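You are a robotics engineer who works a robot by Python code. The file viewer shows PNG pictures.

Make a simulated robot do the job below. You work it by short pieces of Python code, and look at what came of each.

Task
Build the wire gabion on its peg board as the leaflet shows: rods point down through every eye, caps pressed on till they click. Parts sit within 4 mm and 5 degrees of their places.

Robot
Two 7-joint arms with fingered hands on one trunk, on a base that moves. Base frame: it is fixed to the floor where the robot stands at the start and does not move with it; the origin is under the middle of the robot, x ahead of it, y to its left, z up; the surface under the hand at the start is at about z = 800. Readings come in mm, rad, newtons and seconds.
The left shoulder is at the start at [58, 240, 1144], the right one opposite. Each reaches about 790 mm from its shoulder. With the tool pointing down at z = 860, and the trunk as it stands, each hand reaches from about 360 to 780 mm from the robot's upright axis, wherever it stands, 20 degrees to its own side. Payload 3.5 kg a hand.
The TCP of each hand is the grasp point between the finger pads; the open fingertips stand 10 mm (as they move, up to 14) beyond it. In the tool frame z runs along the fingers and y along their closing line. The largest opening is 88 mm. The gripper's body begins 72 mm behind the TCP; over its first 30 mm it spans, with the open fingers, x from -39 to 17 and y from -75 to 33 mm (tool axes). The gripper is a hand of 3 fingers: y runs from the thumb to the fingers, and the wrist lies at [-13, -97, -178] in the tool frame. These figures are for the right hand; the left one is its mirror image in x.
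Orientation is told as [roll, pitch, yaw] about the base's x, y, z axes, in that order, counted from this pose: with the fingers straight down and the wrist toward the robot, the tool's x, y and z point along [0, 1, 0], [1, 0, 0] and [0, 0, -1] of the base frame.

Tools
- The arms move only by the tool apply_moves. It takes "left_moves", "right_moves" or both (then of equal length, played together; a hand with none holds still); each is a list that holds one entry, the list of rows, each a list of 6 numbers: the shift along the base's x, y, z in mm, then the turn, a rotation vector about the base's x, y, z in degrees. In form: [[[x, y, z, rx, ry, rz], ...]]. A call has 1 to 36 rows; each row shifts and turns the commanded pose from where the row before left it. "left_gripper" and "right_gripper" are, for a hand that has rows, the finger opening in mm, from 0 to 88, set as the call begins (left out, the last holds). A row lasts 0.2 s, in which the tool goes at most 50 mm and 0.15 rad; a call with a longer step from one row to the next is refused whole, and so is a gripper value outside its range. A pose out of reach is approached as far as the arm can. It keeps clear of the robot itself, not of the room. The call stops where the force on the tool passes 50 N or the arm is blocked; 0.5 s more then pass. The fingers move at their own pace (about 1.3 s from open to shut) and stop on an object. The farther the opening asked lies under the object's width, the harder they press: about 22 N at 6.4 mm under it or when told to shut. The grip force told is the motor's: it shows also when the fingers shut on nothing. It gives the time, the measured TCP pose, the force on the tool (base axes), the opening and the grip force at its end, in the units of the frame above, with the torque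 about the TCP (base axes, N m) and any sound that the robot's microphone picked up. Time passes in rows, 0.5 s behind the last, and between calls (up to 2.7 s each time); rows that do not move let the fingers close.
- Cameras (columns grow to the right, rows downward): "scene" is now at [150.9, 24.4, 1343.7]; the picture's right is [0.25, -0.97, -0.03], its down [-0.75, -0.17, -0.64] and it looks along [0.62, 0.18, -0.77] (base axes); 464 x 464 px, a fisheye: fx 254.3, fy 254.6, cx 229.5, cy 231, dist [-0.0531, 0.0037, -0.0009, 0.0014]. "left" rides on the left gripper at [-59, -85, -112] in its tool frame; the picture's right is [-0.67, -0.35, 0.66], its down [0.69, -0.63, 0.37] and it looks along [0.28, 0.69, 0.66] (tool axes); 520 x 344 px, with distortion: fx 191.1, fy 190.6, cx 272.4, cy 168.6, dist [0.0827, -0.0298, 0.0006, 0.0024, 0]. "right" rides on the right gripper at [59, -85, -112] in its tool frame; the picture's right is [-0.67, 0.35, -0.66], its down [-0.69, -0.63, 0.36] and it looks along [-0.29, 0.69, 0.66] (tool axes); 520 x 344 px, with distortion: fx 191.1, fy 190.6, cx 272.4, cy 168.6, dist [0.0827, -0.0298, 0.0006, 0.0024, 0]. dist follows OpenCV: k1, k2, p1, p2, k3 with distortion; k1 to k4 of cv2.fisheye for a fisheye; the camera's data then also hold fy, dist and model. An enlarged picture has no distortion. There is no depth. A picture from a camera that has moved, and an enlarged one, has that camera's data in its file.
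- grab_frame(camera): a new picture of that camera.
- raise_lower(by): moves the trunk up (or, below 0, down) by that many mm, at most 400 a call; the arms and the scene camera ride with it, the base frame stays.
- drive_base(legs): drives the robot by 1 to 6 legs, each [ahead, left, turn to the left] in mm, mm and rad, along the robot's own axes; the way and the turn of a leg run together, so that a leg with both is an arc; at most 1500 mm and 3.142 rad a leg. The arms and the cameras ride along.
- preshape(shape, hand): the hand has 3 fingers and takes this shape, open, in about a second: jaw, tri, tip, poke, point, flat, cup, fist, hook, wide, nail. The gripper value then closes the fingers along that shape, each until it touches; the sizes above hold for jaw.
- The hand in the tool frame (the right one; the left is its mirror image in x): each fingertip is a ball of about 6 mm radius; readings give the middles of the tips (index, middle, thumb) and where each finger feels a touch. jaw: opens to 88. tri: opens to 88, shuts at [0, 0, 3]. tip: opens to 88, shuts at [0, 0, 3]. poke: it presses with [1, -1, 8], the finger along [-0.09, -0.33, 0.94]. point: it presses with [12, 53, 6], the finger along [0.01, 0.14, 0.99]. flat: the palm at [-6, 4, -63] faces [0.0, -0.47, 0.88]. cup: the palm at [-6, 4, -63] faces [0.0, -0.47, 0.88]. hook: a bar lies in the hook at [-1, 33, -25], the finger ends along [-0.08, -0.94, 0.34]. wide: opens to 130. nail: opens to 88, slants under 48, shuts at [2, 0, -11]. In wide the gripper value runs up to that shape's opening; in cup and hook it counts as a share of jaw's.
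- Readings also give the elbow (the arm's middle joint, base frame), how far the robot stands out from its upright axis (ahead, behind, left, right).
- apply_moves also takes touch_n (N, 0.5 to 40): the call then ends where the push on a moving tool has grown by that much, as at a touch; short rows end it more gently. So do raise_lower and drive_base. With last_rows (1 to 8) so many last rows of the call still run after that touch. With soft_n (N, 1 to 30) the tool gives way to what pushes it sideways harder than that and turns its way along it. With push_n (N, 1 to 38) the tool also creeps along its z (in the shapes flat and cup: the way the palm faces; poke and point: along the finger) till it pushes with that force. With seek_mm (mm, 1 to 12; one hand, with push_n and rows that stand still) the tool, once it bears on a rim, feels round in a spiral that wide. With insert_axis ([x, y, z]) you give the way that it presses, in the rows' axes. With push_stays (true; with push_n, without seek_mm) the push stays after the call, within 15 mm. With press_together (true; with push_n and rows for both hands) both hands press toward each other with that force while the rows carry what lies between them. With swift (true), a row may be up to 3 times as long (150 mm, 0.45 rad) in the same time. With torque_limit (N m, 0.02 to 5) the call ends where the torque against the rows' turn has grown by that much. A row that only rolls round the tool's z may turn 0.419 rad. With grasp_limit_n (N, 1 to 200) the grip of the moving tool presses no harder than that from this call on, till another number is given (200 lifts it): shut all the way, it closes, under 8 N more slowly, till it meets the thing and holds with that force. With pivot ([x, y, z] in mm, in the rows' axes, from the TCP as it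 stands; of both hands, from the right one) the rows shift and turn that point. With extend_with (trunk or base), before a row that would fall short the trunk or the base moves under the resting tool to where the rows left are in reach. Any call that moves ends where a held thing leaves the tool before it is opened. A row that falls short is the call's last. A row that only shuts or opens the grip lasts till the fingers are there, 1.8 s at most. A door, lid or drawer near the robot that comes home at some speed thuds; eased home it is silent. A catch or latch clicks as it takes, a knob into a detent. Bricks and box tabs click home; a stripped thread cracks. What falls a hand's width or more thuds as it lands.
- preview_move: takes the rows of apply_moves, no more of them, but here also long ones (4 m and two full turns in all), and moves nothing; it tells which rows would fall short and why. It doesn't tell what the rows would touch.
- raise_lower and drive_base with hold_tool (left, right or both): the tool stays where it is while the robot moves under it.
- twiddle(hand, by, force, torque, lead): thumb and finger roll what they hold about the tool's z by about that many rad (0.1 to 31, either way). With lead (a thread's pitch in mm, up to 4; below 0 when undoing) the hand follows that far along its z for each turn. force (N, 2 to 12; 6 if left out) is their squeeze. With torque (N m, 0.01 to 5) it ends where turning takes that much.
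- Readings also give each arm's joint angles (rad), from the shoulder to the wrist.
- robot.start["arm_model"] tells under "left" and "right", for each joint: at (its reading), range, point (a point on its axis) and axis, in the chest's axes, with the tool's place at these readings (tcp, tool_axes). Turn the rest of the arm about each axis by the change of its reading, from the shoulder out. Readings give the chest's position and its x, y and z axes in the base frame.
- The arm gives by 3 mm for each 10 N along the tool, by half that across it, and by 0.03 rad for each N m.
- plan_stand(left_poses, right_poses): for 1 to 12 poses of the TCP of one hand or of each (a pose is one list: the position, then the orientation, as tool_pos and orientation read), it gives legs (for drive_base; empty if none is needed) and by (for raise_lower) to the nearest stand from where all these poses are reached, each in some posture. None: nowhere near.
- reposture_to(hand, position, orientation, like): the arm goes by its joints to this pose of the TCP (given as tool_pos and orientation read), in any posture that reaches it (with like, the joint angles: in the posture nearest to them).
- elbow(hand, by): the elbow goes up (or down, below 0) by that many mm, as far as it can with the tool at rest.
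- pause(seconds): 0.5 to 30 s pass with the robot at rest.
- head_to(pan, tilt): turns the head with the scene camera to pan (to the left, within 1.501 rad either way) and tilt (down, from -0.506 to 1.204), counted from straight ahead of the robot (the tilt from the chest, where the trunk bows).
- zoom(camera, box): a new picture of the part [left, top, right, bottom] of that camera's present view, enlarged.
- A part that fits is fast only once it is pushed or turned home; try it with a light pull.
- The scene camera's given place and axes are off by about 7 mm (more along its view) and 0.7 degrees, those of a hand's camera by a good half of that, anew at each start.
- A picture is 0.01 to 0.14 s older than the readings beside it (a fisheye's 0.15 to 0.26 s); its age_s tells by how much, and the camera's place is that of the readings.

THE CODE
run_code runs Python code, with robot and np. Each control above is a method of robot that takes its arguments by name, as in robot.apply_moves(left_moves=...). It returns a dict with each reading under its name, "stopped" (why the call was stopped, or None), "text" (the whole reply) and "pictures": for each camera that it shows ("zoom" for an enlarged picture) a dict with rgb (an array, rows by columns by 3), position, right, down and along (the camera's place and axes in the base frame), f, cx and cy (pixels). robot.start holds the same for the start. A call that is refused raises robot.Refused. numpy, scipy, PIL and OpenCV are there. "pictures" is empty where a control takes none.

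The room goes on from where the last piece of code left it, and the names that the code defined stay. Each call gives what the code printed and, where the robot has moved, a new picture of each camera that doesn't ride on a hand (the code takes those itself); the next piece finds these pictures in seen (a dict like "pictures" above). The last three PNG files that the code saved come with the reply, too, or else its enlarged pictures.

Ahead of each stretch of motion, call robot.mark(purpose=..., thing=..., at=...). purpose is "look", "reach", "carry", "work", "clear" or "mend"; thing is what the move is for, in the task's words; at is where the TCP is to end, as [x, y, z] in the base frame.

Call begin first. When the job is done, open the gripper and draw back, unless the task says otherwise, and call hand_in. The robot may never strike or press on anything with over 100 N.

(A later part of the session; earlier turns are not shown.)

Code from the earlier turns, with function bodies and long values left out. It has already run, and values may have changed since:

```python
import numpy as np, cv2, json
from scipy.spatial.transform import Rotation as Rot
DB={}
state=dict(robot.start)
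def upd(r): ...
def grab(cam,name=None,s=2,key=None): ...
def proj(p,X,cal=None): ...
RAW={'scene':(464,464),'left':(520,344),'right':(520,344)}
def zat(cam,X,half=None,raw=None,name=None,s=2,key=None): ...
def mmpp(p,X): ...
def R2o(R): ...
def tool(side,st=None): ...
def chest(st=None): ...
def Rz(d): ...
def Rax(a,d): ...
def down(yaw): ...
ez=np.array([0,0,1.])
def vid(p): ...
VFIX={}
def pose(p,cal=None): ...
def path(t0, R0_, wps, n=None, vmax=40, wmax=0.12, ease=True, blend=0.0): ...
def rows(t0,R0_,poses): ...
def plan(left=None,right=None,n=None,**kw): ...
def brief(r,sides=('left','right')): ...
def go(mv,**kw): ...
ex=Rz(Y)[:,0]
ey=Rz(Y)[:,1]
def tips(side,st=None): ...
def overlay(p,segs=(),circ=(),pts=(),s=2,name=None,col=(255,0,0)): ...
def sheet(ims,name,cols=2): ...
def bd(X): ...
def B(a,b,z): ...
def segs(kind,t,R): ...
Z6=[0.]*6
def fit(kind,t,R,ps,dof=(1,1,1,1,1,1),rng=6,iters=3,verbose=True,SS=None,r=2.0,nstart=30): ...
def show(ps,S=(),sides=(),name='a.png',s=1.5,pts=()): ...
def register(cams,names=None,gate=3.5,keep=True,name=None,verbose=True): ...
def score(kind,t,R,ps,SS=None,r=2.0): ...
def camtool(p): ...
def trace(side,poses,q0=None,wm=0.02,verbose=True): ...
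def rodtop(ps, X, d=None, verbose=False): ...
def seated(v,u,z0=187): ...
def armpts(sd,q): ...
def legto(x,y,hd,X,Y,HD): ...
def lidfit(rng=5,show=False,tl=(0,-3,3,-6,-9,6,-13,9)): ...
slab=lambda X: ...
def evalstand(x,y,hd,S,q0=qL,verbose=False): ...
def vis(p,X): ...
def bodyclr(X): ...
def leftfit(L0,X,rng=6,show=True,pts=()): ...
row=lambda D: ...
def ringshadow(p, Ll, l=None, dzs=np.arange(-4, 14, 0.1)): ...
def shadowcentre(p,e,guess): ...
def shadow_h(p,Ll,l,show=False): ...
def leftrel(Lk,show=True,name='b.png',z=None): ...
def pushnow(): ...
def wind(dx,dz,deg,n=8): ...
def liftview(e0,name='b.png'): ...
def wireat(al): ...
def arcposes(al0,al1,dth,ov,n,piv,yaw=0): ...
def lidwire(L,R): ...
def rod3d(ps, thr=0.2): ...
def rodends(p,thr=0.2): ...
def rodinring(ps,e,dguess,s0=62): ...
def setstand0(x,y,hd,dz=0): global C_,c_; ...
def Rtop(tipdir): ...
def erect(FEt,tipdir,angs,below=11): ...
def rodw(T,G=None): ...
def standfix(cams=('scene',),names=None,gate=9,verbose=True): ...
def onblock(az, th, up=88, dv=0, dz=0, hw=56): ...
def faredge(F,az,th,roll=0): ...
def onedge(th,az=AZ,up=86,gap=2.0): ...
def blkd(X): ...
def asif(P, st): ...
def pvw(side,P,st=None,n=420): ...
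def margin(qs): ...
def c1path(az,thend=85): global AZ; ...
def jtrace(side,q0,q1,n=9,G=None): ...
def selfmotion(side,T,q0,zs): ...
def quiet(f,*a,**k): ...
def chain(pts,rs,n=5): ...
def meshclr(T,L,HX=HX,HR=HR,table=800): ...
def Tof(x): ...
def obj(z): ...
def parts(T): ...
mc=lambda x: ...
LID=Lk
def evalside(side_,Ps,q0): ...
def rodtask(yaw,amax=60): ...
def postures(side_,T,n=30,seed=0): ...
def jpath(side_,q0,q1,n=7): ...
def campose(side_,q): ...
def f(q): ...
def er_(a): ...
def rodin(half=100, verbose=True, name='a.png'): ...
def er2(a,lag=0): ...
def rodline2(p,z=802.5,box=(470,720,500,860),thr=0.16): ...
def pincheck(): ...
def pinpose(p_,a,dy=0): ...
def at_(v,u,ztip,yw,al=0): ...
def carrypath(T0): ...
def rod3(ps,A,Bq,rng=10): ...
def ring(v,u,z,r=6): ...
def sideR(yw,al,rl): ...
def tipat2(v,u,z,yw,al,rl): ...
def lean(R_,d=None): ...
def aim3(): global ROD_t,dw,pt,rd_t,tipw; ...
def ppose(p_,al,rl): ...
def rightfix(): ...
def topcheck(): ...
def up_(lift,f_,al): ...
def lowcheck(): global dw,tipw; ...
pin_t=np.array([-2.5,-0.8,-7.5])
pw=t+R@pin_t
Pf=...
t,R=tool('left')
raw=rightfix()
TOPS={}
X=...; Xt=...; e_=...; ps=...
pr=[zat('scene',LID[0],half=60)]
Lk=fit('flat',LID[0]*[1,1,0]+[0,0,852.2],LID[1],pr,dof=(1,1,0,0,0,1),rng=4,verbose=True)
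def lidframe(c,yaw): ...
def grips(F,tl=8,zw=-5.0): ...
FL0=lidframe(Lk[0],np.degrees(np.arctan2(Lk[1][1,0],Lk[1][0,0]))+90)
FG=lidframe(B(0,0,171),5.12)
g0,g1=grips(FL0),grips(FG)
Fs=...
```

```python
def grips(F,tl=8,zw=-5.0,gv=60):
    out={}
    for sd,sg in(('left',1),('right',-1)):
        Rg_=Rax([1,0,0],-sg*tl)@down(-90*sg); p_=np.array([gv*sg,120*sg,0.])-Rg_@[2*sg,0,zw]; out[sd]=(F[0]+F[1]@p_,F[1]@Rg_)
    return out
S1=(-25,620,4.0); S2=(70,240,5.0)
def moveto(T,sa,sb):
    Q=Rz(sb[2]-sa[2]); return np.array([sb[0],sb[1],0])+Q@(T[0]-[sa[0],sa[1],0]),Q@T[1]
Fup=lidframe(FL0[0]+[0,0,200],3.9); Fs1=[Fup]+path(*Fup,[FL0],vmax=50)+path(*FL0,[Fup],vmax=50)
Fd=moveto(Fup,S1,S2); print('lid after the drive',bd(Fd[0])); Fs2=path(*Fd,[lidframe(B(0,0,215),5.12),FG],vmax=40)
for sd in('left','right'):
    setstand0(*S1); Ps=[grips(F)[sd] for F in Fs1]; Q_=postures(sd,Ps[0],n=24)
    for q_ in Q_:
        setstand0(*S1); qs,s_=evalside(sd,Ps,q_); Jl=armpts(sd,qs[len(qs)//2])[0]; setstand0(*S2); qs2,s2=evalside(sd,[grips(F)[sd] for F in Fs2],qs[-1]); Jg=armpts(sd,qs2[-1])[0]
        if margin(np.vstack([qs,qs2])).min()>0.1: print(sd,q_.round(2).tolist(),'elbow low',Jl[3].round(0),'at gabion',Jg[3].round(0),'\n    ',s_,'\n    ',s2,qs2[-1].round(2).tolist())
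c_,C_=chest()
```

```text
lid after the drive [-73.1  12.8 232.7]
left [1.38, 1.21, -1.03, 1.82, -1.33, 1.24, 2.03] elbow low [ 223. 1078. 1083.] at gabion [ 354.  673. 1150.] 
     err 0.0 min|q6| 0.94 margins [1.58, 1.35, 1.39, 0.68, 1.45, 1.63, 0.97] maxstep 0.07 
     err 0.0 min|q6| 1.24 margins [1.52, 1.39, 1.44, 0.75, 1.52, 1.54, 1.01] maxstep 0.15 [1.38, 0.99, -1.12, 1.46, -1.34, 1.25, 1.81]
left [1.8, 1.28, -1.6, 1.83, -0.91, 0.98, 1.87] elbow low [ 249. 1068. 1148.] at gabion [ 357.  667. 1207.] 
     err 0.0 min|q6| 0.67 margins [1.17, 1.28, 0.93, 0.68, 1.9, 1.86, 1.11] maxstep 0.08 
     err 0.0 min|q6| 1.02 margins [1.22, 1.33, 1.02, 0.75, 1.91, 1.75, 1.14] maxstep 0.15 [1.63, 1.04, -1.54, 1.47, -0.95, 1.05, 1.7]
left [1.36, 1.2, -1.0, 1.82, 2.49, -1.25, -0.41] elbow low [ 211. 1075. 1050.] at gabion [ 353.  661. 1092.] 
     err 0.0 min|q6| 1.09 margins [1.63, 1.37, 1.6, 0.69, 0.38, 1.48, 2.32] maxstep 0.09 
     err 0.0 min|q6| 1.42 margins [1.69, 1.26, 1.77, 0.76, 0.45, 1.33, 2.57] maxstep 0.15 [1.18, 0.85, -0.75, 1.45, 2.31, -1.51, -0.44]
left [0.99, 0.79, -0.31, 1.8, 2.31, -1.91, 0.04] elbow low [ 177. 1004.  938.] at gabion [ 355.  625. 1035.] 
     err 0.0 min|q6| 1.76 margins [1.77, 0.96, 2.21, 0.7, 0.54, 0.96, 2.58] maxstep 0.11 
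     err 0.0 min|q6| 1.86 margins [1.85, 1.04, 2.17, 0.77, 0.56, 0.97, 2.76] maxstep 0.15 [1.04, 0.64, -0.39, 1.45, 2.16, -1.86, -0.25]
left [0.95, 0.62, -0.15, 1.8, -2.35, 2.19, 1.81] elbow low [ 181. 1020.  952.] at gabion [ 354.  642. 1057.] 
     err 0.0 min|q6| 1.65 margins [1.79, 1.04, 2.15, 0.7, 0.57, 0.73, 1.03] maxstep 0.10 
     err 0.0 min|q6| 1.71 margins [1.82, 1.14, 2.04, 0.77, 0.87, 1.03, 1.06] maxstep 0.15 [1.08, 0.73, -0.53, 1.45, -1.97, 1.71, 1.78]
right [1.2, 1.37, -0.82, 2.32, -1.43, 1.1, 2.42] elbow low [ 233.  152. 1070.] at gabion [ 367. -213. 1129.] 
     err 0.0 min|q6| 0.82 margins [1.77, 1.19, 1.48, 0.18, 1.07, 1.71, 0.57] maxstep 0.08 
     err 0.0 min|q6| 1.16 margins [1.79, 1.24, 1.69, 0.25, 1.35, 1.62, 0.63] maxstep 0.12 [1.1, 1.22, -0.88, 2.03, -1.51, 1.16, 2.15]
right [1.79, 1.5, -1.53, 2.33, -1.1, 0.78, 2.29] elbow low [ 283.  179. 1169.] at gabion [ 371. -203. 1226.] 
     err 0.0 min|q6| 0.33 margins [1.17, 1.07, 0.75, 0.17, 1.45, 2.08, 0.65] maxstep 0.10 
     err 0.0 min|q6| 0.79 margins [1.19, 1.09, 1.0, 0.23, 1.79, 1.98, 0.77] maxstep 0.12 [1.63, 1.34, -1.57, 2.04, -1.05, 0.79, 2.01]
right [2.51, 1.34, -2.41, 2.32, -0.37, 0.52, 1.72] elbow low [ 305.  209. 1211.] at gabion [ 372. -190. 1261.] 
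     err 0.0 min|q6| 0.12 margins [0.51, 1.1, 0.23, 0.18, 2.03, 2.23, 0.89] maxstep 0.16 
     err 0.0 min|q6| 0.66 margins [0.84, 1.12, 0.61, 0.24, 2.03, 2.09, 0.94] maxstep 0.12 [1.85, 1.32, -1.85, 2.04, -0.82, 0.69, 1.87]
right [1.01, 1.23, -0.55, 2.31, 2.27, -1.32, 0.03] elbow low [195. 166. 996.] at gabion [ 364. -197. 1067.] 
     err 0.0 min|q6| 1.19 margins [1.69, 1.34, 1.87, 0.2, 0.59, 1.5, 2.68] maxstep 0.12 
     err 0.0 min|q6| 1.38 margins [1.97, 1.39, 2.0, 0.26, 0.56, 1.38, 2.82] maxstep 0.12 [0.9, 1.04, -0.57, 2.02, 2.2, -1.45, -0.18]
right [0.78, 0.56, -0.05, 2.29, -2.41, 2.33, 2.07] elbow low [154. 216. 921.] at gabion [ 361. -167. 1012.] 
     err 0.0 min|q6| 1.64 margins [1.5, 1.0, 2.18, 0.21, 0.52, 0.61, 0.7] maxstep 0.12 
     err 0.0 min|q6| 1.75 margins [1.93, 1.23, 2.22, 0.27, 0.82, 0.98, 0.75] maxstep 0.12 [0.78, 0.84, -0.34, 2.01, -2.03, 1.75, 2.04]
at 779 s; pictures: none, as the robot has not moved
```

```python
cur=(state['robot x, y, heading'][0],state['robot x, y, heading'][1],np.degrees(state['robot x, y, heading'][2]))
Fh=lidframe(FL0[0]+[0,0,240],3.9); gh=grips(Fh)
HLn,HRn=moveto(gh['left'],S1,cur),moveto(gh['right'],S1,cur); print(HLn[0],HRn[0])
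tL,RL=tool('left'); PL=path(tL,RL,[(tL+[0,40,40],RL),HLn],vmax=40,wmax=0.12,blend=0.8); qs,s_=evalside('left',PL,state['left_joint angles']); print(len(PL),s_,qs[-1].round(2).tolist(),pvw('left',PL))
qR=state['right_joint angles']
for q0_ in([1.01,1.23,-0.55,2.31,2.27,-1.32,0.03],[1.2,1.37,-0.82,2.32,-1.43,1.1,2.42]):
    q_=trace('right',[HRn]*2,q0=q0_,verbose=False)[-1]; print(q_.round(2).tolist()); jpath('right',qR,q_,9)
```

```text
[ 527.3  495.1 1087.2] [ 426.5  247.8 1087.2]
15 err 0.0 min|q6| 0.60 margins [0.88, 1.24, 0.61, 0.67, 2.17, 1.86, 0.88] maxstep 0.11 [2.08, 1.27, -1.87, 1.78, -0.69, 1.0, 1.74] every row is in reach
[1.11, 1.24, -0.52, 2.27, 2.38, -1.38, 0.1]
   0.00 [ 512.   84. 1078.] [82. 14.  1.] elb [ 159. -190. 1051.] wr [ 423.  -95. 1113.]
   0.12 [ 533.  109. 1170.] [118.  24.  12.] elb [ 190. -186. 1047.] wr [ 440.  -65. 1124.]
   0.25 [ 563.  107. 1233.] [159.  32.  35.] elb [ 222. -180. 1049.] wr [ 453.  -35. 1139.]
   0.38 [ 603.  105. 1251.] [-159.   29.   63.] elb [ 252. -173. 1055.] wr [ 462.   -5. 1156.]
   0.50 [ 634.  125. 1230.] [-123.   16.   84.] elb [ 280. -165. 1066.] wr [ 467.   25. 1174.]
   0.62 [ 635.  167. 1185.] [-92.   1.  96.] elb [ 306. -156. 1080.] wr [ 468.   53. 1193.]
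   0.75 [ 595.  215. 1135.] [-61. -11.  99.] elb [ 330. -146. 1099.] wr [ 465.   80. 1213.]
   0.88 [ 519.  247. 1099.] [-29. -14.  96.] elb [ 349. -136. 1121.] wr [ 458.  105. 1232.]
   1.00 [ 427.  248. 1087.] [ 0. -8. 95.] elb [ 365. -126. 1145.] wr [ 449.  128. 1250.]
[1.29, 1.38, -0.77, 2.28, -1.36, 1.18, 2.43]
   0.00 [ 512.   84. 1078.] [82. 14.  1.] elb [ 159. -190. 1051.] wr [ 423.  -95. 1113.]
   0.12 [ 520.  126. 1101.] [103.  41.  10.] elb [ 196. -187. 1052.] wr [ 443.  -60. 1125.]
   0.25 [ 527.  163. 1114.] [140.  65.  38.] elb [ 230. -181. 1059.] wr [ 457.  -25. 1141.]
   0.38 [ 530.  196. 1116.] [-137.   67.  113.] elb [ 262. -175. 1072.] wr [ 466.    8. 1159.]
   0.50 [ 523.  222. 1108.] [-94.  46. 143.] elb [ 290. -168. 1090.] wr [ 470.   39. 1178.]
   0.62 [ 507.  238. 1096.] [-71.  22. 146.] elb [ 313. -159. 1112.] wr [ 469.   66. 1197.]
   0.75 [ 483.  246. 1086.] [-50.   3. 138.] elb [ 331. -151. 1137.] wr [ 465.   91. 1215.]
   0.88 [ 455.  247. 1083.] [-25.  -8. 119.] elb [ 344. -143. 1164.] wr [ 458.  111. 1233.]
   1.00 [ 427.  248. 1087.] [ 0. -8. 95.] elb [ 351. -136. 1193.] wr [ 449.  128. 1250.]
at 779 s; pictures: scene
```

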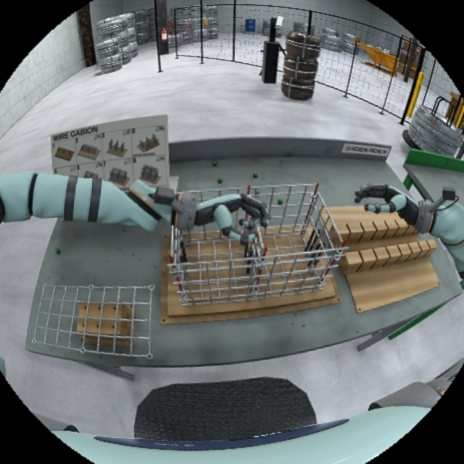

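```python
robot.mark(purpose='reach',thing='lid',at=HLn[0].tolist())
r=go({'left_moves':[rows(tL,RL,PL)]})
r=upd(robot.preshape(shape='jaw',hand='left')); print(state['left_shape'],state['left_grip_width'])
q_=trace('right',[HRn]*2,q0=[1.01,1.23,-0.55,2.31,2.27,-1.32,0.03],verbose=False)[-1]
robot.mark(purpose='reach',thing='lid',at=HRn[0].tolist())
r=upd(robot.reposture_to(hand='right',position=HRn[0].tolist(),orientation=R2o(HRn[1]).tolist(),like=q_.tolist())); brief(r)
```

```text
stopped: None clock 782.8
left [527.7, 494.8, 1086.0] [-0.29, -8.08, -85.37] F [-1.0, -0.3, 0.1] M [-0.01, -0.01, -0.02] w 16.0 g 0.1 q [2.246, 1.227, -2.096, 1.787, -0.501, 0.958, 1.609] elb [298.9, 766.4, 1332.7]
  > left joints allow a turn about the tool's z of: [5.411, -0.698]
jaw 79.9
stopped: None clock 788.1
left [527.3, 495.3, 1086.2] [-0.29, -8.19, -85.37] F [0.4, -0.3, 0.3] M [0.04, 0.05, 0.02] w 83.0 g 0.1 q [2.25, 1.23, -2.098, 1.791, -0.501, 0.956, 1.611] elb [296.0, 766.1, 1335.1]
right [426.9, 247.8, 1087.7] [-0.23, -8.14, 94.6] F [0.3, -0.1, 0.2] M [-0.01, 0.04, -0.02] w 25.0 g 0.1 q [1.117, 1.264, -0.525, 2.285, 2.393, -1.36, 0.079] elb [360.7, -130.9, 1151.4]
at 788 s; pictures: scene
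```

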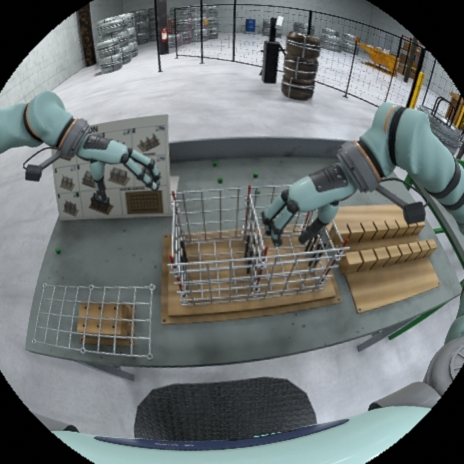

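```python
register(['scene','left','right'],verbose=True)
for v in(-80,80):
    for u in(160,0,-160):
        X=B(v,u,186); ps=[zat('scene',X,half=10),zat('left',X,half=30),zat('right',X,half=30)]; Xt,e_=rodtop(ps,X); TOPS[v,u]=Xt; print(v,u,None if Xt is None else (bd(Xt)-[v,u,0]).round(1),e_)
leg=legto(*state['robot x, y, heading'],S1[0],S1[1],np.radians(S1[2])); print(leg)
robot.mark(purpose='reach',thing='lid',at=gh['right'][0].tolist())
r=upd(robot.drive_base(legs=[leg])); brief(r); state['stand']=10; c_,C_=chest(); print(state['robot x, y, heading'])
ob=standfix(('scene',))
p_=grab('scene','a.png',2)
```

```text
scene fix [ 0.1 -0.4 -0.3] [-0.4 -0.6 -0.6] {'sFL': 0.4, 'sFR': 0.1, 'sBL': 0.7, 'rFL': 0.1, 'rFR': 0.3, 'bFL': 0.2, 'bFR': 1.1, 'bBR': 0.4}
left fix [ 0.4 -0.5 -1.1] [-0.   0.2  0.1] {'sFL': 0.1, 'sBL': 0.1, 'rFL': 0.0}
right fix [-2.2  0.3 -2.4] [-0.1  0.  -0.8] {'sFL': 0.1, 'bFL': 1.6, 'bBR': 0.9}
-80 160 [  0.7  -0.6 186. ] [0.3 0.3]
-80 0 [  1.4  -1.9 186.3] [0.1 0.5 0.4]
-80 -160 [  0.5  -1.5 185.9] [0.1 0.1]
80 160 [ -0.7   1.1 183.3] [0.1 0.1]
80 0 [ -0.5   1.  185. ] [0.9 0.9]
80 -160 None None
[-78.22311859057676, 292.0242915788836, -0.01118682992022682]
stopped: None clock 790.7
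left [428.7, 775.0, 1085.6] [-0.46, -8.14, -86.12] F [-0.2, -0.2, -0.1] M [-0.02, -0.02, 0.01] w 83.0 g 0.1 q [2.25, 1.23, -2.098, 1.791, -0.501, 0.956, 1.611] elb [198.3, 1045.9, 1333.7]
right [325.5, 527.9, 1088.1] [0.11, -7.96, 93.85] F [0.7, -0.4, -0.3] M [0.01, -0.02, 0.01] w 25.0 g 0.1 q [1.119, 1.264, -0.529, 2.283, 2.396, -1.361, 0.08] elb [254.0, 150.9, 1154.1]
[-23.4, 615.3, 0.069]
{'sFL': [0.4, -0.5], 'sFR': [0.5, -0.2], 'sBL': [-0.7, 0.2], 'sBR': [3.4, 3.7], 'rFL': [0.1, -0.5], 'rFR': [0.2, 0.6], 'bFL': [-0.0, -0.2], 'bFR': [0.5, -0.3], 'bBR': [-0.4, -1.1]}
at 791 s; pictures: scene, a.png
```

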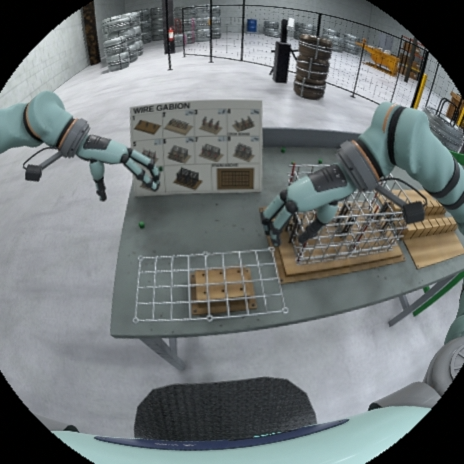

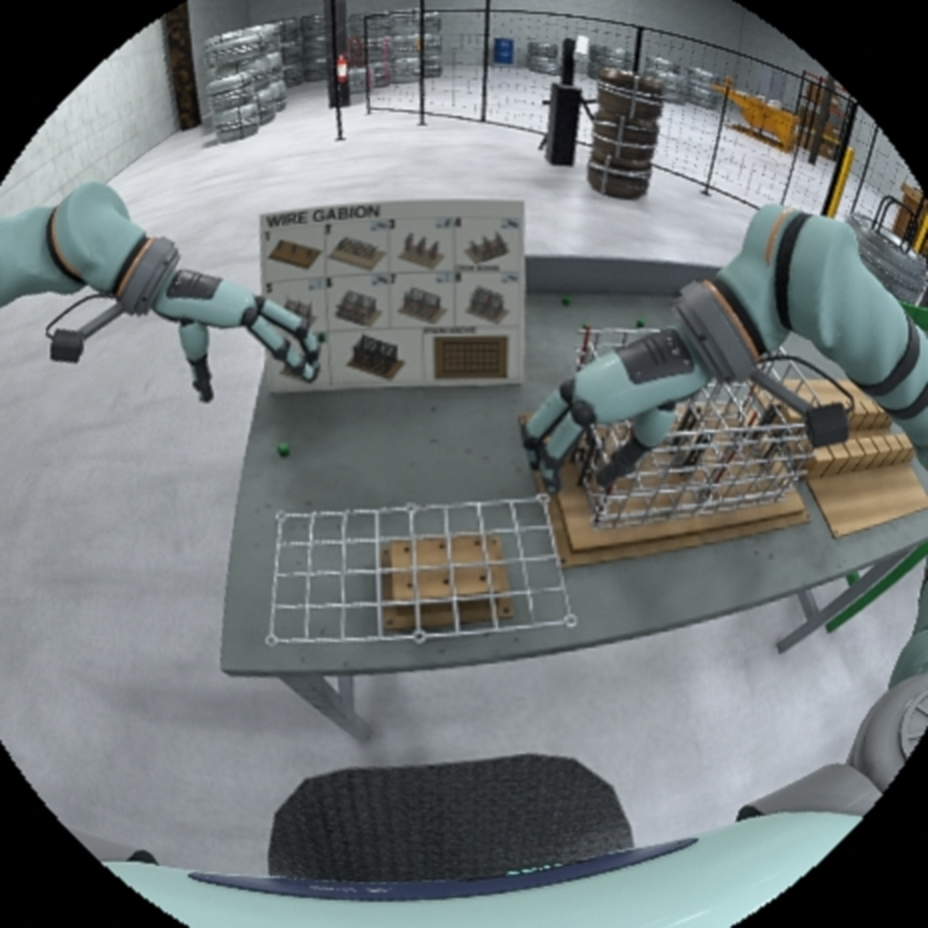

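```python
def lidF(L):  # model frame -> (v,u,up) frame
    ux=L[1][:,0]*np.sign(L[1][1,0]); nz=L[1][:,2]*np.sign(L[1][2,2]); return L[0],np.c_[np.cross(ux,nz),ux,nz]
def Flid(F): return F[0],np.c_[F[1][:,1],-F[1][:,0],F[1][:,2]]
register(['scene','left','right'],verbose=False)
pr=[zat('scene',FL0[0],half=75),zat('left',FL0[0],half=100),zat('right',FL0[0],half=100)]
Lk=fit('flat',*Flid(FL0),pr,rng=3); FL0=lidF(Lk); print(FL0[0],np.degrees(Rot.from_matrix(FL0[1]).as_rotvec()))
FL0=lidframe([FL0[0][0],FL0[0][1],852.2],np.degrees(np.arctan2(FL0[1][1,0],FL0[1][0,0])))
g_=grips((FL0[0]+[0,0,24],FL0[1]))
mv=plan(left=[g_['left']],right=[g_['right']],vmax=38)
for k in mv: mv[k][0].append(Z6)
print(robot.preview_move(**mv)['text'].split('\n')[0])
robot.mark(purpose='reach',thing='lid',at=g_['right'][0].tolist())
r=go(mv,left_gripper=14,right_gripper=14)
def wirecheck(F,name='a.png'):
    ims=[]; out={}
    for sd,sg in(('left',1),('right',-1)):
        raw=grab(sd); VFIX.pop(vid(raw),None); c=F[0]+F[1]@[60*sg,120*sg,0]
        ps=[zat(sd,c,half=70,raw=raw),zat(sd,F[0]+F[1]@[0,60*sg,0],half=130,raw=raw)]
        L=fit('flat',*Flid(F),ps,rng=3,verbose=False,nstart=12); F2=lidF(L); tc,Rc=camtool(ps[0]); w_=Rc.T@(F2[0]+F2[1]@[60*sg,120*sg,0]-tc); out[sd]=w_
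        print(sd,'cell-wire middle in tool',w_.round(1),'lid by this camera',F2[0].round(1),np.degrees(Rot.from_matrix(F2[1]).as_rotvec()).round(1),state[sd+'_fingertips'])
        ims.append(overlay(ps[0],segs('flat',*L),circ=[(x,6) for x in tips(sd)],s=1.3))
    sheet(ims,name); return out
wc=wirecheck(FL0)
```

```text
fit flat n 389 score 0.289 last step [ 0.  0. -0. -0.  0. -0.]
[379.1 652.8 851.7] [-0.3 -0.   3.7]
every row is in reach
stopped: None clock 792.9
left [427.3, 774.7, 871.8] [0.0, -8.19, -86.29] F [0.4, 0.1, -0.4] M [-0.03, -0.03, 0.01] w 15.9 g 0.0 q [1.709, 1.059, -2.019, 1.731, -0.435, 0.574, 1.393] elb [260.5, 1043.5, 1215.5]
right [322.6, 528.9, 871.2] [0.11, -7.96, 93.85] F [0.9, -0.1, 0.2] M [-0.01, 0.0, 0.02] w 14.1 g 0.1 q [0.595, 1.038, -0.702, 2.224, 1.803, -1.169, -0.258] elb [203.8, 155.4, 1016.7]
  > left joints allow a turn about the tool's z of: [4.538, -2.269]
  > right joints allow a turn about the tool's z of: [1.047, -4.189]
left cell-wire middle in tool [ 2.5 -4.1 19. ] lid by this camera [378.6 652.1 852.4] [-0.1 -0.2  3.8] [[-4.3, 11.8, 2.6], [9.0, 13.2, 2.9], [0.5, -12.5, 1.7]]
right cell-wire middle in tool [-3.2 -1.2 18.3] lid by this camera [377.7 653.  852.7] [-0.   0.1  3.8] [[4.8, 13.3, 2.7], [-9.0, 13.2, 3.9], [-0.4, -13.2, 2.4]]
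at 793 s; pictures: scene, a.png
```

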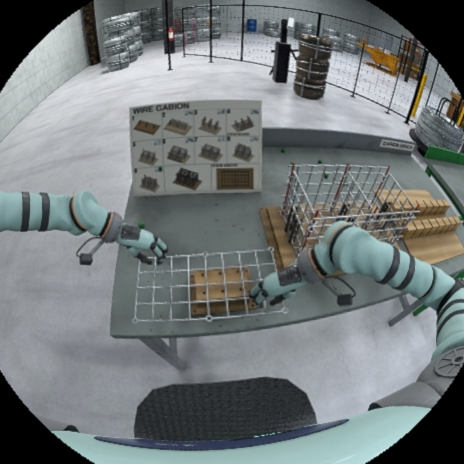

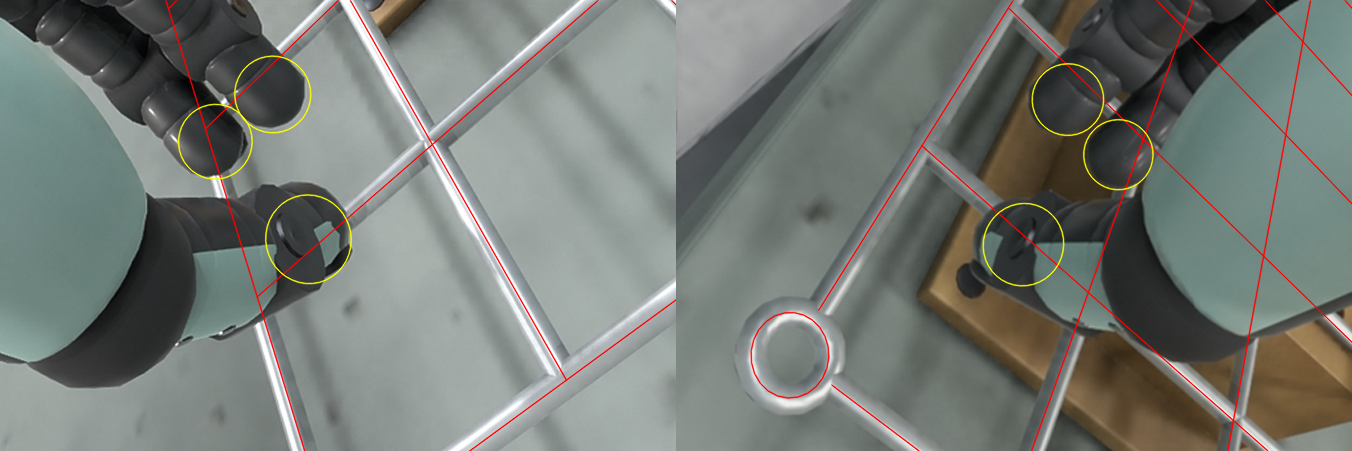

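```python
tgt={'left':np.array([2,0,-7.]),'right':np.array([-2,0,-7.])}
W_={sd:[(tool(sd)[0]+tool(sd)[1]@(wc[sd]-tgt[sd]),tool(sd)[1])] for sd in wc}
mv=plan(left=W_['left'],right=W_['right'],n=3)
for k in mv: mv[k][0].append(Z6)
robot.mark(purpose='reach',thing='lid',at=W_['right'][0][0].tolist())
r=go(mv,touch_n=3)
wc=wirecheck(FL0)
```

```text
stopped: None clock 794.5
left [429.5, 774.6, 845.9] [0.0, -8.19, -86.29] F [-0.3, 0.2, 0.9] M [0.0, -0.01, -0.03] w 11.6 g 0.0 q [1.637, 1.023, -1.998, 1.686, -0.429, 0.559, 1.354] elb [266.7, 1043.7, 1193.0]
right [326.3, 530.6, 846.6] [0.11, -7.96, 93.85] F [0.6, -0.1, 1.1] M [-0.01, 0.01, -0.03] w 14.1 g 0.0 q [0.56, 0.997, -0.728, 2.171, 1.756, -1.15, -0.314] elb [198.7, 162.9, 1001.1]
  > left joints allow a turn about the tool's z of: [4.538, -2.269]
  > right joints allow a turn about the tool's z of: [2.269, -4.014]
left cell-wire middle in tool [ 1.3 -0.5 -6.7] lid by this camera [377.4 652.  852. ] [-0.1 -0.   3.8] [[-4.9, 12.9, 4.3], [9.7, 12.7, 4.0], [-0.5, -13.5, 3.5]]
right cell-wire middle in tool [-0.6 -0.1 -7.4] lid by this camera [378.1 653.1 853. ] [-0.1  0.   3.7] [[4.8, 13.3, 2.7], [-9.0, 13.2, 3.9], [-0.4, -13.2, 2.4]]
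at 794 s; pictures: scene, a.png
```

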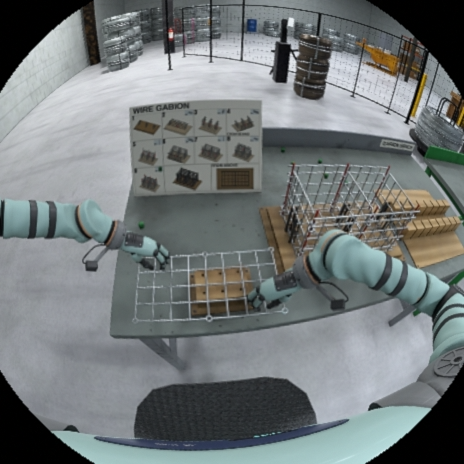

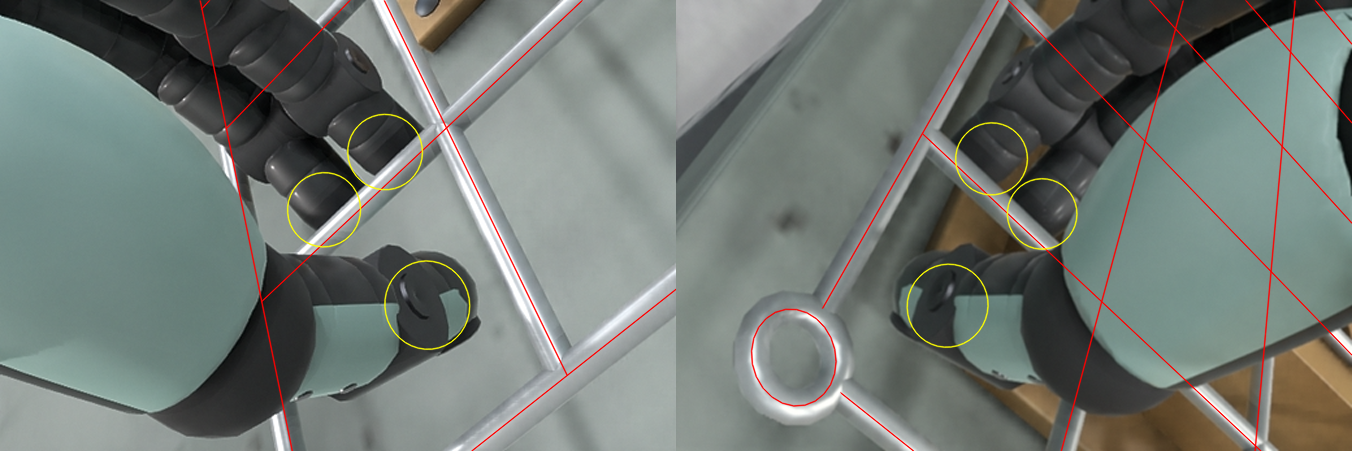

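```python
r=go({'left_moves':[[Z6]*3],'right_moves':[[Z6]*3]},left_gripper=0,right_gripper=0,grasp_limit_n=10)
robot.mark(purpose='carry',thing='lid',at=(tool('right')[0]+[0,0,16]).tolist())
up=[row([0,0,3]),row([0,0,6]),row([0,0,7])]
r=go({'left_moves':[up],'right_moves':[up]})
Fe=(FL0[0]+[0,0,14],FL0[1]); wc=wirecheck(Fe)
```

```text
stopped: None clock 796.0
left [429.4, 774.5, 845.4] [-0.06, -8.19, -86.06] F [-0.3, 0.0, 0.0] M [0.04, 0.03, 0.03] w 0.0 g 10.2 q [1.637, 1.023, -1.998, 1.686, -0.428, 0.555, 1.356] elb [266.7, 1043.7, 1193.0]
right [326.4, 530.7, 846.3] [0.17, -8.08, 93.74] F [-0.5, 0.2, -1.0] M [-0.01, 0.05, -0.01] w 0.3 g 10.4 q [0.56, 0.997, -0.73, 2.171, 1.754, -1.15, -0.312] elb [198.7, 162.9, 1001.1]
  > left_mean force: [-0.13, 0.02, -0.12]
  > left_touch: [[-5.5, 0.9, -1.5], -, [0.0, -2.4, -1.7]]
  > right_mean force: [0.25, 0.1, -0.02]
  > right_touch: [[5.6, -1.2, -1.9], -, [0.8, -3.7, -2.4]]
  > left joints allow a turn about the tool's z of: [4.538, -2.269]
  > right joints allow a turn about the tool's z of: [2.269, -4.014]
stopped: None clock 797.0
left [428.5, 775.1, 861.8] [-0.06, -8.19, -86.06] F [-0.7, -0.1, -1.4] M [-0.04, 0.01, 0.04] w 0.0 g 9.8 q [1.681, 1.047, -2.011, 1.717, -0.433, 0.564, 1.381] elb [260.7, 1047.2, 1206.2]
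right [324.2, 531.4, 860.0] [0.17, -8.08, 93.74] F [0.5, 0.9, -1.6] M [0.0, -0.02, -0.03] w 0.3 g 9.7 q [0.592, 1.018, -0.721, 2.197, 1.78, -1.161, -0.274] elb [205.0, 163.4, 1010.1]
  > left_touch: [[-4.1, 1.1, -2.2], -, [0.7, -0.6, -1.1]]
  > right_touch: [[4.8, -0.9, -3.3], -, [0.0, -3.7, -3.4]]
  > left joints allow a turn about the tool's z of: [4.538, -2.269]
  > right joints allow a turn about the tool's z of: [2.269, -4.189]
left cell-wire middle in tool [ 2.   1.  -8.4] lid by this camera [378.1 650.7 868.7] [ 0.4 -0.3  3.9] [[-4.0, 2.3, 3.3], [9.7, 1.2, 1.8], [1.1, -2.0, 2.4]]
right cell-wire middle in tool [-0.7 -1.8 -7.6] lid by this camera [378.3 651.8 868.5] [ 0.4 -0.2  4. ] [[6.2, 0.9, 2.7], [-8.3, -0.9, 2.0], [-0.1, -6.7, 3.0]]
at 797 s; pictures: scene, a.png
```

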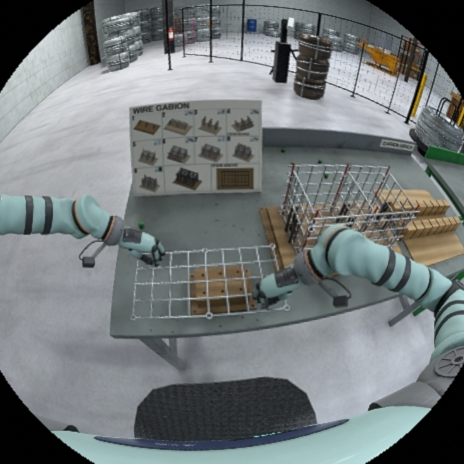

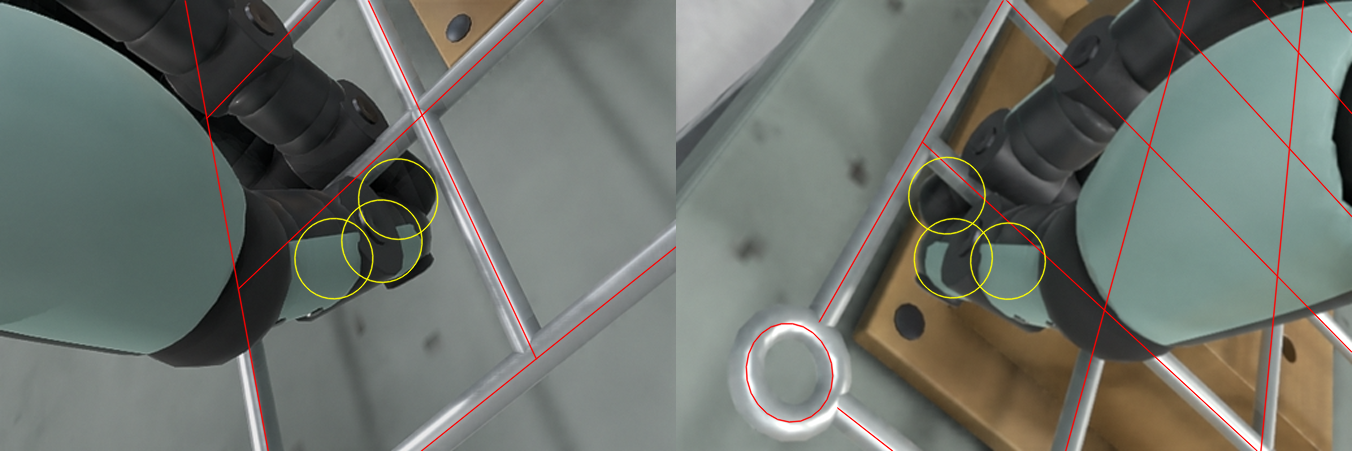

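```python
Fc=lidframe([378.2,651.3,868.3],3.9); GLR={sd:(Fc[1].T@(tool(sd)[0]-Fc[0]),Fc[1].T@tool(sd)[1]) for sd in('left','right')}
def both(F): return {sd:(F[0]+F[1]@GLR[sd][0],F[1]@GLR[sd][1]) for sd in GLR}
def lidrows(Fs): return {sd+'_moves':[rows(*tool(sd),[both(F)[sd] for F in Fs])] for sd in GLR}
cur=(state['robot x, y, heading'][0],state['robot x, y, heading'][1],np.degrees(state['robot x, y, heading'][2]))
Fpre=moveto(lidframe(B(0,0,232),5.12),S2,cur); print(Fpre[0])
Fs=path(*Fc,[lidframe(Fc[0]+[8,0,70],3.9),Fpre],vmax=30,blend=0.8); mv=lidrows(Fs); tx=robot.preview_move(**mv)['text'].split('\n')[0]; print(len(Fs),tx)
if 'every row' in tx:
    robot.mark(purpose='carry',thing='lid',at=both(Fpre)['right'][0].tolist())
    r=go(mv); wc=wirecheck(Fpre)
```

```text
[ 454.8  639.6 1051.5]
8 every row is in reach
stopped: None clock 799.1
left [505.4, 763.5, 1043.9] [-0.17, -8.19, -86.06] F [-0.1, -0.9, -1.7] M [0.03, -0.03, 0.04] w 0.0 g 10.4 q [2.035, 1.011, -1.998, 1.438, -0.496, 1.045, 1.482] elb [259.0, 1007.4, 1291.4]
right [402.4, 519.2, 1045.0] [0.17, -8.08, 93.74] F [0.2, 0.9, -0.8] M [-0.03, -0.02, -0.02] w 0.3 g 10.2 q [1.084, 1.152, -0.625, 2.014, 2.353, -1.421, -0.14] elb [268.3, 168.7, 1124.2]
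  > left_touch: [[-5.3, 1.6, -3.3], -, [-0.6, -0.6, -3.4]]
  > right_touch: [[5.0, -0.8, -3.6], -, [1.1, -3.6, -3.0]]
  > left joints allow a turn about the tool's z of: [5.411, -0.873]
  > right joints allow a turn about the tool's z of: [3.142, -0.698]
left cell-wire middle in tool [ 0.8  1.3 -9. ] lid by this camera [ 455.1  639.9 1052.8] [-0.7 -2.4  4.2] [[-5.8, 3.0, 3.7], [9.7, 1.2, 1.8], [-0.3, -2.6, 2.2]]
right cell-wire middle in tool [-0.4 -1.9 -8.5] lid by this camera [ 454.3  640.5 1052.8] [-0.7 -2.1  4.2] [[6.2, 0.9, 2.7], [-8.3, -0.9, 2.0], [0.9, -6.4, 2.2]]
at 799 s; pictures: scene, a.png
```

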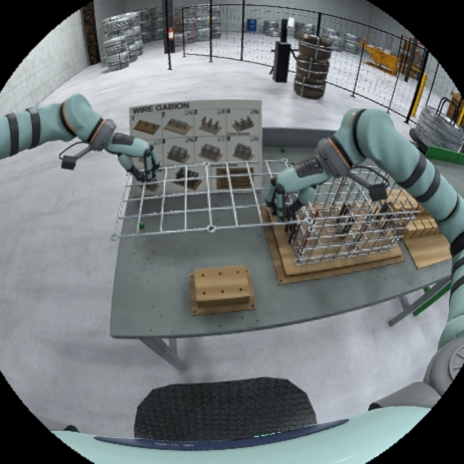

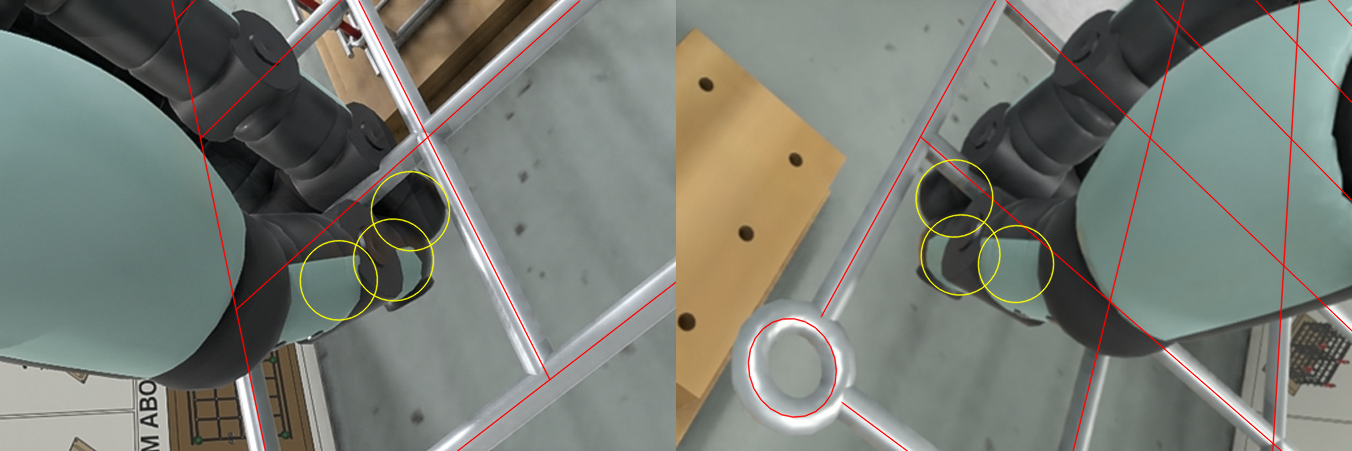

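```python
leg=legto(*state['robot x, y, heading'],S2[0],S2[1],np.radians(S2[2])); print(leg)
robot.mark(purpose='carry',thing='lid',at=both(lidframe(B(0,0,232),5.12))['right'][0].tolist())
r=upd(robot.drive_base(legs=[leg])); brief(r); state['stand']=11; c_,C_=chest(); print(state['robot x, y, heading'])
ob=standfix(('scene',))
def lidnow(Fguess,name='a.png',rng=4):
    register(['scene','left','right'],verbose=False)
    ps=[zat('scene',Fguess[0],half=95),zat('left',Fguess[0]+Fguess[1]@[0,70,0],half=170),zat('right',Fguess[0]+Fguess[1]@[0,-70,0],half=170)]
    L=fit('flat',*Flid(Fguess),ps,rng=rng,verbose=False); F=lidF(L)
    print('lid centre',bd(F[0]).round(1),'rot (v,u,z)',np.degrees(Rot.from_matrix(Rz(-5.12)@F[1]).as_rotvec()).round(2).tolist(),'score %.2f'%score('flat',*L,ps))
    show(ps,segs('flat',*L),s=1.3,name=name); return F
tl_,tr_=tool('left')[0],tool('right')[0]
Fg=lidframe((tl_+tr_)/2-Rz(5.1)@((GLR['left'][0]+GLR['right'][0])/2),5.1); Fg=(Fg[0],Rax(ey,-2.2)@Rax(ex,-0.7)@Fg[1])
Fc=lidnow(Fg)
```

```text
[63.83797380704737, -381.25114811291184, 0.018266462599716468]
stopped: None clock 802.1
left [598.6, 397.3, 1044.1] [-0.11, -8.19, -84.86] F [0.4, 0.2, -1.8] M [-0.01, -0.01, 0.06] w 0.0 g 9.9 q [2.035, 1.011, -1.998, 1.44, -0.494, 1.042, 1.484] elb [347.1, 637.9, 1292.4]
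right [500.5, 150.2, 1044.3] [0.11, -7.91, 95.11] F [0.0, 0.3, -1.6] M [0.02, 0.02, -0.04] w 0.3 g 9.8 q [1.082, 1.154, -0.623, 2.014, 2.354, -1.421, -0.141] elb [379.2, -202.8, 1122.4]
  > left_touch: [[-6.4, 1.0, -2.9], -, [-1.5, -2.6, -4.2]]
  > right_touch: [[5.3, -0.9, -2.4], -, [0.8, -2.4, -1.4]]
[74.6, 238.1, 0.096]
{'sFL': [0.4, 0.8], 'sFR': [0.5, 1.1], 'sBR': [0.1, 2.1], 'rFL': [0.6, 0.9], 'rFR': [0.7, 0.0], 'bFL': [0.5, 0.7], 'bFR': [0.5, 0.7], 'bBR': [0.3, 1.0]}
lid centre [  2.2   0.3 234.2] rot (v,u,z) [-0.8, -2.85, 0.62] score 0.20
at 802 s; pictures: scene, a.png
```

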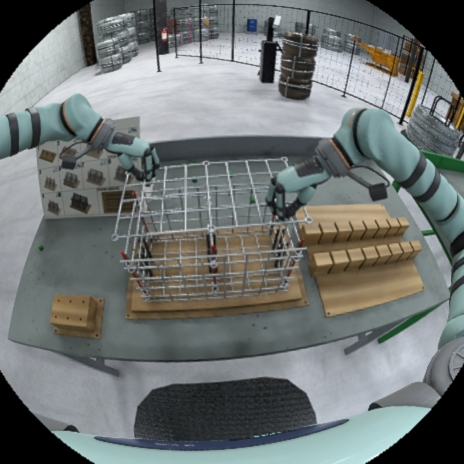

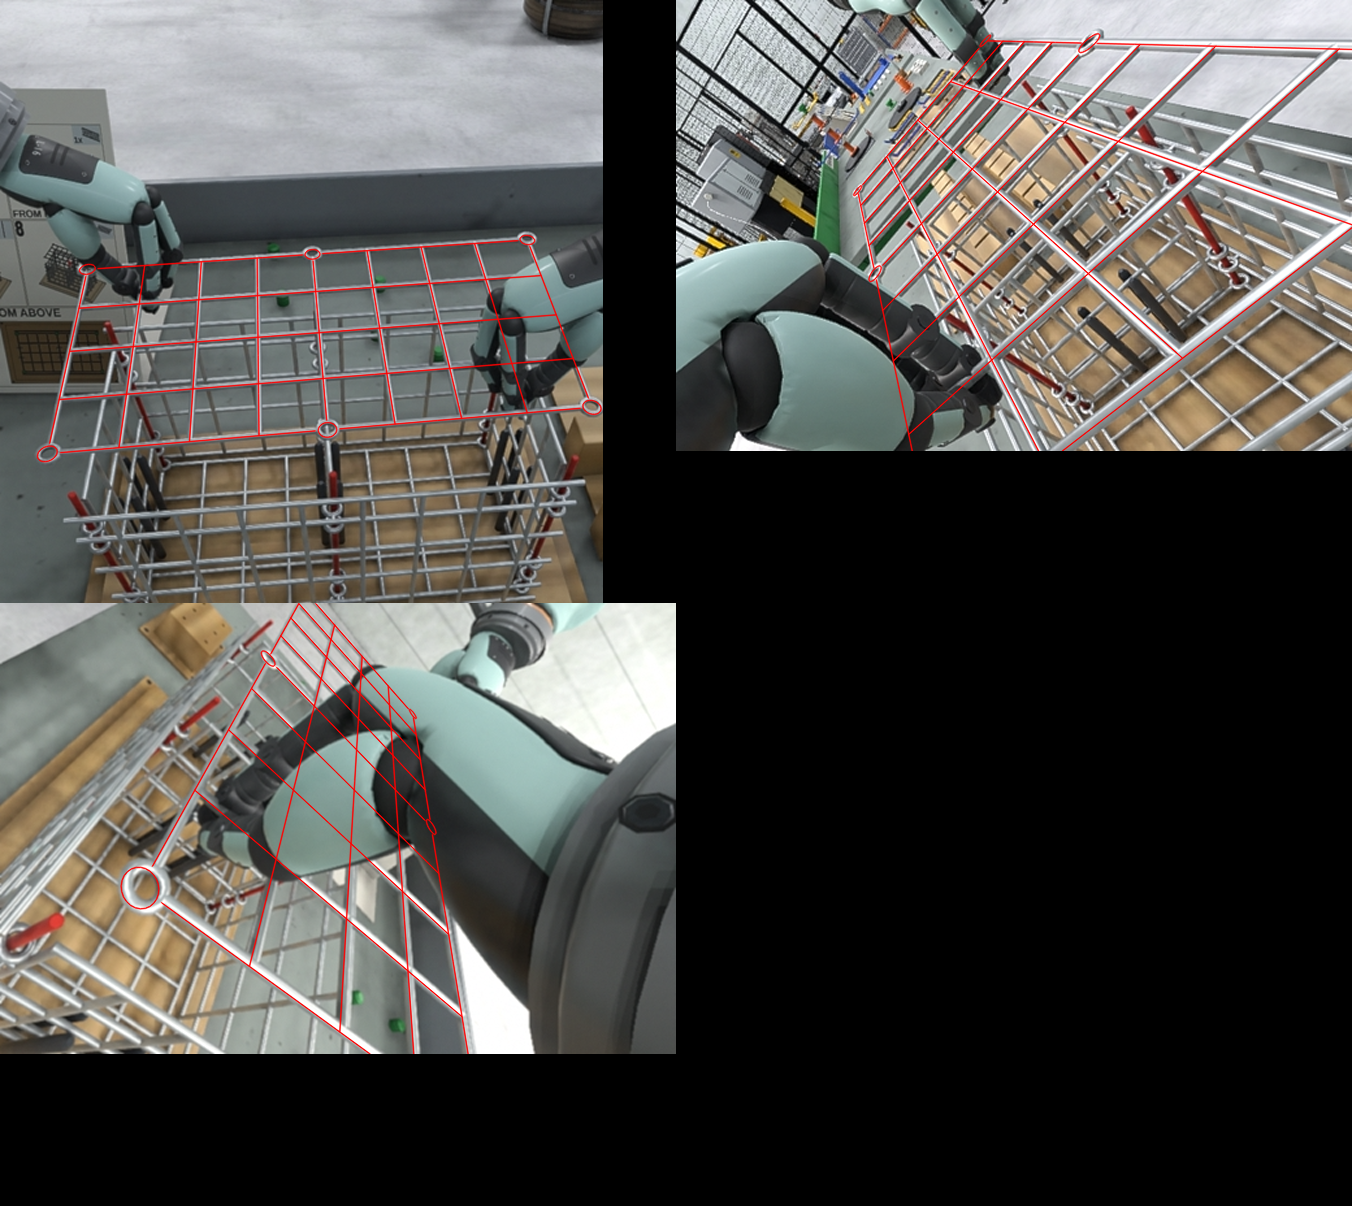

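```python
def setF(F):
    global GLR
    GLR={sd:(F[1].T@(tool(sd)[0]-F[0]),F[1].T@tool(sd)[1]) for sd in('left','right')}
def Fat(v,u,z,yaw=0,tu=-2.85,tv=0): return B(v,u,z),Rz(5.12+yaw)@Rax([0,1,0],tu)@Rax([1,0,0],tv)
setF(Fc); Ft=Fat(0.8,-1.3,197.5)
Fs=path(*Fc,[Ft],n=4); mv=lidrows(Fs)
for k in mv: mv[k][0].append(Z6)
robot.mark(purpose='carry',thing='lid: over the rod tops',at=both(Ft)['right'][0].tolist())
r=go(mv)
def eyecheck(Fguess,name='a.png',ztop=186):
    register(['scene','left','right'],verbose=False)
    raws={c:grab(c) for c in('scene','left','right')}
    ps=[zat('scene',Fguess[0],half=85,raw=raws['scene']),zat('left',Fguess[0]+Fguess[1]@[0,70,0],half=170,raw=raws['left']),zat('right',Fguess[0]+Fguess[1]@[0,-70,0],half=170,raw=raws['right'])]
    L=fit('flat',*Flid(Fguess),ps,rng=2,verbose=False); F=lidF(L)
    print('lid centre',bd(F[0]).round(1),'rot (v,u,z)',np.degrees(Rot.from_matrix(Rz(-5.12)@F[1]).as_rotvec()).round(2).tolist(),'score %.2f'%score('flat',*L,ps))
    ims=[]
    for v in(80,-80):
        for u in(160,0,-160):
            e_=F[0]+F[1]@[v,u,0]; print((v,u),'eye',(bd(e_)-[v,u,0]).round(1))
    for cam in('scene','left','right'):
        for v in(80,-80):
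            for u in(160,0,-160):
                e_=F[0]+F[1]@[v,u,0]; uv=proj(raws[cam],e_)[0]; W,H=RAW[cam]; im=np.zeros((220,220,3),np.uint8); Rr_,tr_=pose(raws[cam])
                if (e_-tr_)@Rr_[:,2]>20 and 3<uv[0]<W-3 and 3<uv[1]<H-3:
                    hw=max(8,17/np.linalg.norm(e_-tr_)*(254 if cam=='scene' else 200)); p_=zat(cam,e_,half=max(hw*1.6,W/12 if cam!='scene' else 39),raw=raws[cam]); c_uv=proj(p_,e_-3*ez)[0]; k_=17/mmpp(p_,e_)
                    M=np.array([[110/k_,0,110-c_uv[0]*110/k_],[0,110/k_,110-c_uv[1]*110/k_]]); im=cv2.warpAffine(np.asarray(p_['rgb']).astype(np.uint8),M,(220,220),flags=cv2.INTER_CUBIC)
                    f_=lambda X: np.round((proj(p_,X)@M[:,:2].T+M[:,2])*16).astype(np.int32)
                    th=np.linspace(0,2*np.pi,40)[:,None]; cv2.polylines(im,[f_(e_+6*(np.cos(th)*F[1][:,0]+np.sin(th)*F[1][:,1]))],False,(0,255,0),1,cv2.LINE_AA,4)
                    if bd(e_)[2]>ztop: ax_=e_*[1,1,0]+[0,0,819.5+ztop]; cv2.polylines(im,[f_(ax_+2.5*(np.cos(th)*ex+np.sin(th)*ey))],False,(255,255,0),1,cv2.LINE_AA,4)
                    DB.pop(p_['key'],None)
                cv2.putText(im,'%s %s%s'%(cam,'B' if v>0 else 'F',{160:'L',0:'M',-160:'R'}[u]),(4,14),0,0.5,(255,255,255),1); ims.append(im)
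    sheet(ims,name,cols=6); return F
Fc=eyecheck(Ft)
```

```text
stopped: None clock 804.4
left [598.2, 395.6, 1009.1] [-0.11, -7.73, -85.08] F [-0.9, 0.5, -1.5] M [-0.01, 0.01, 0.0] w 0.0 g 9.4 q [1.969, 0.984, -1.993, 1.445, -0.49, 0.979, 1.464] elb [355.1, 634.1, 1275.1]
right [499.4, 150.7, 1006.4] [0.23, -9.0, 94.48] F [-0.2, -0.7, -1.4] M [-0.01, 0.06, -0.03] w 0.3 g 9.8 q [0.972, 1.136, -0.623, 2.039, 2.262, -1.353, -0.202] elb [366.3, -207.5, 1097.3]
  > left_touch: [[-7.5, 2.0, -10.1], -, [-1.5, -1.7, -3.4]]
  > right_touch: [[5.5, -1.2, -2.1], -, [1.4, -3.4, -1.8]]
  > left joints allow a turn about the tool's z of: [5.236, -0.873]
  > right joints allow a turn about the tool's z of: [2.094, -1.047]
lid centre [  1.7   0.7 196.1] rot (v,u,z) [-1.23, -4.57, -0.32] score 0.14
(80, 160) eye [  2.4   0.3 199. ]
(80, 0) eye [  1.4   0.3 202.4]
(80, -160) eye [  0.4   0.4 205.8]
(-80, 160) eye [  2.9   1.  186.3]
(-80, 0) eye [  1.9   1.  189.7]
(-80, -160) eye [  0.9   1.1 193.1]
at 804 s; pictures: scene, a.png
```

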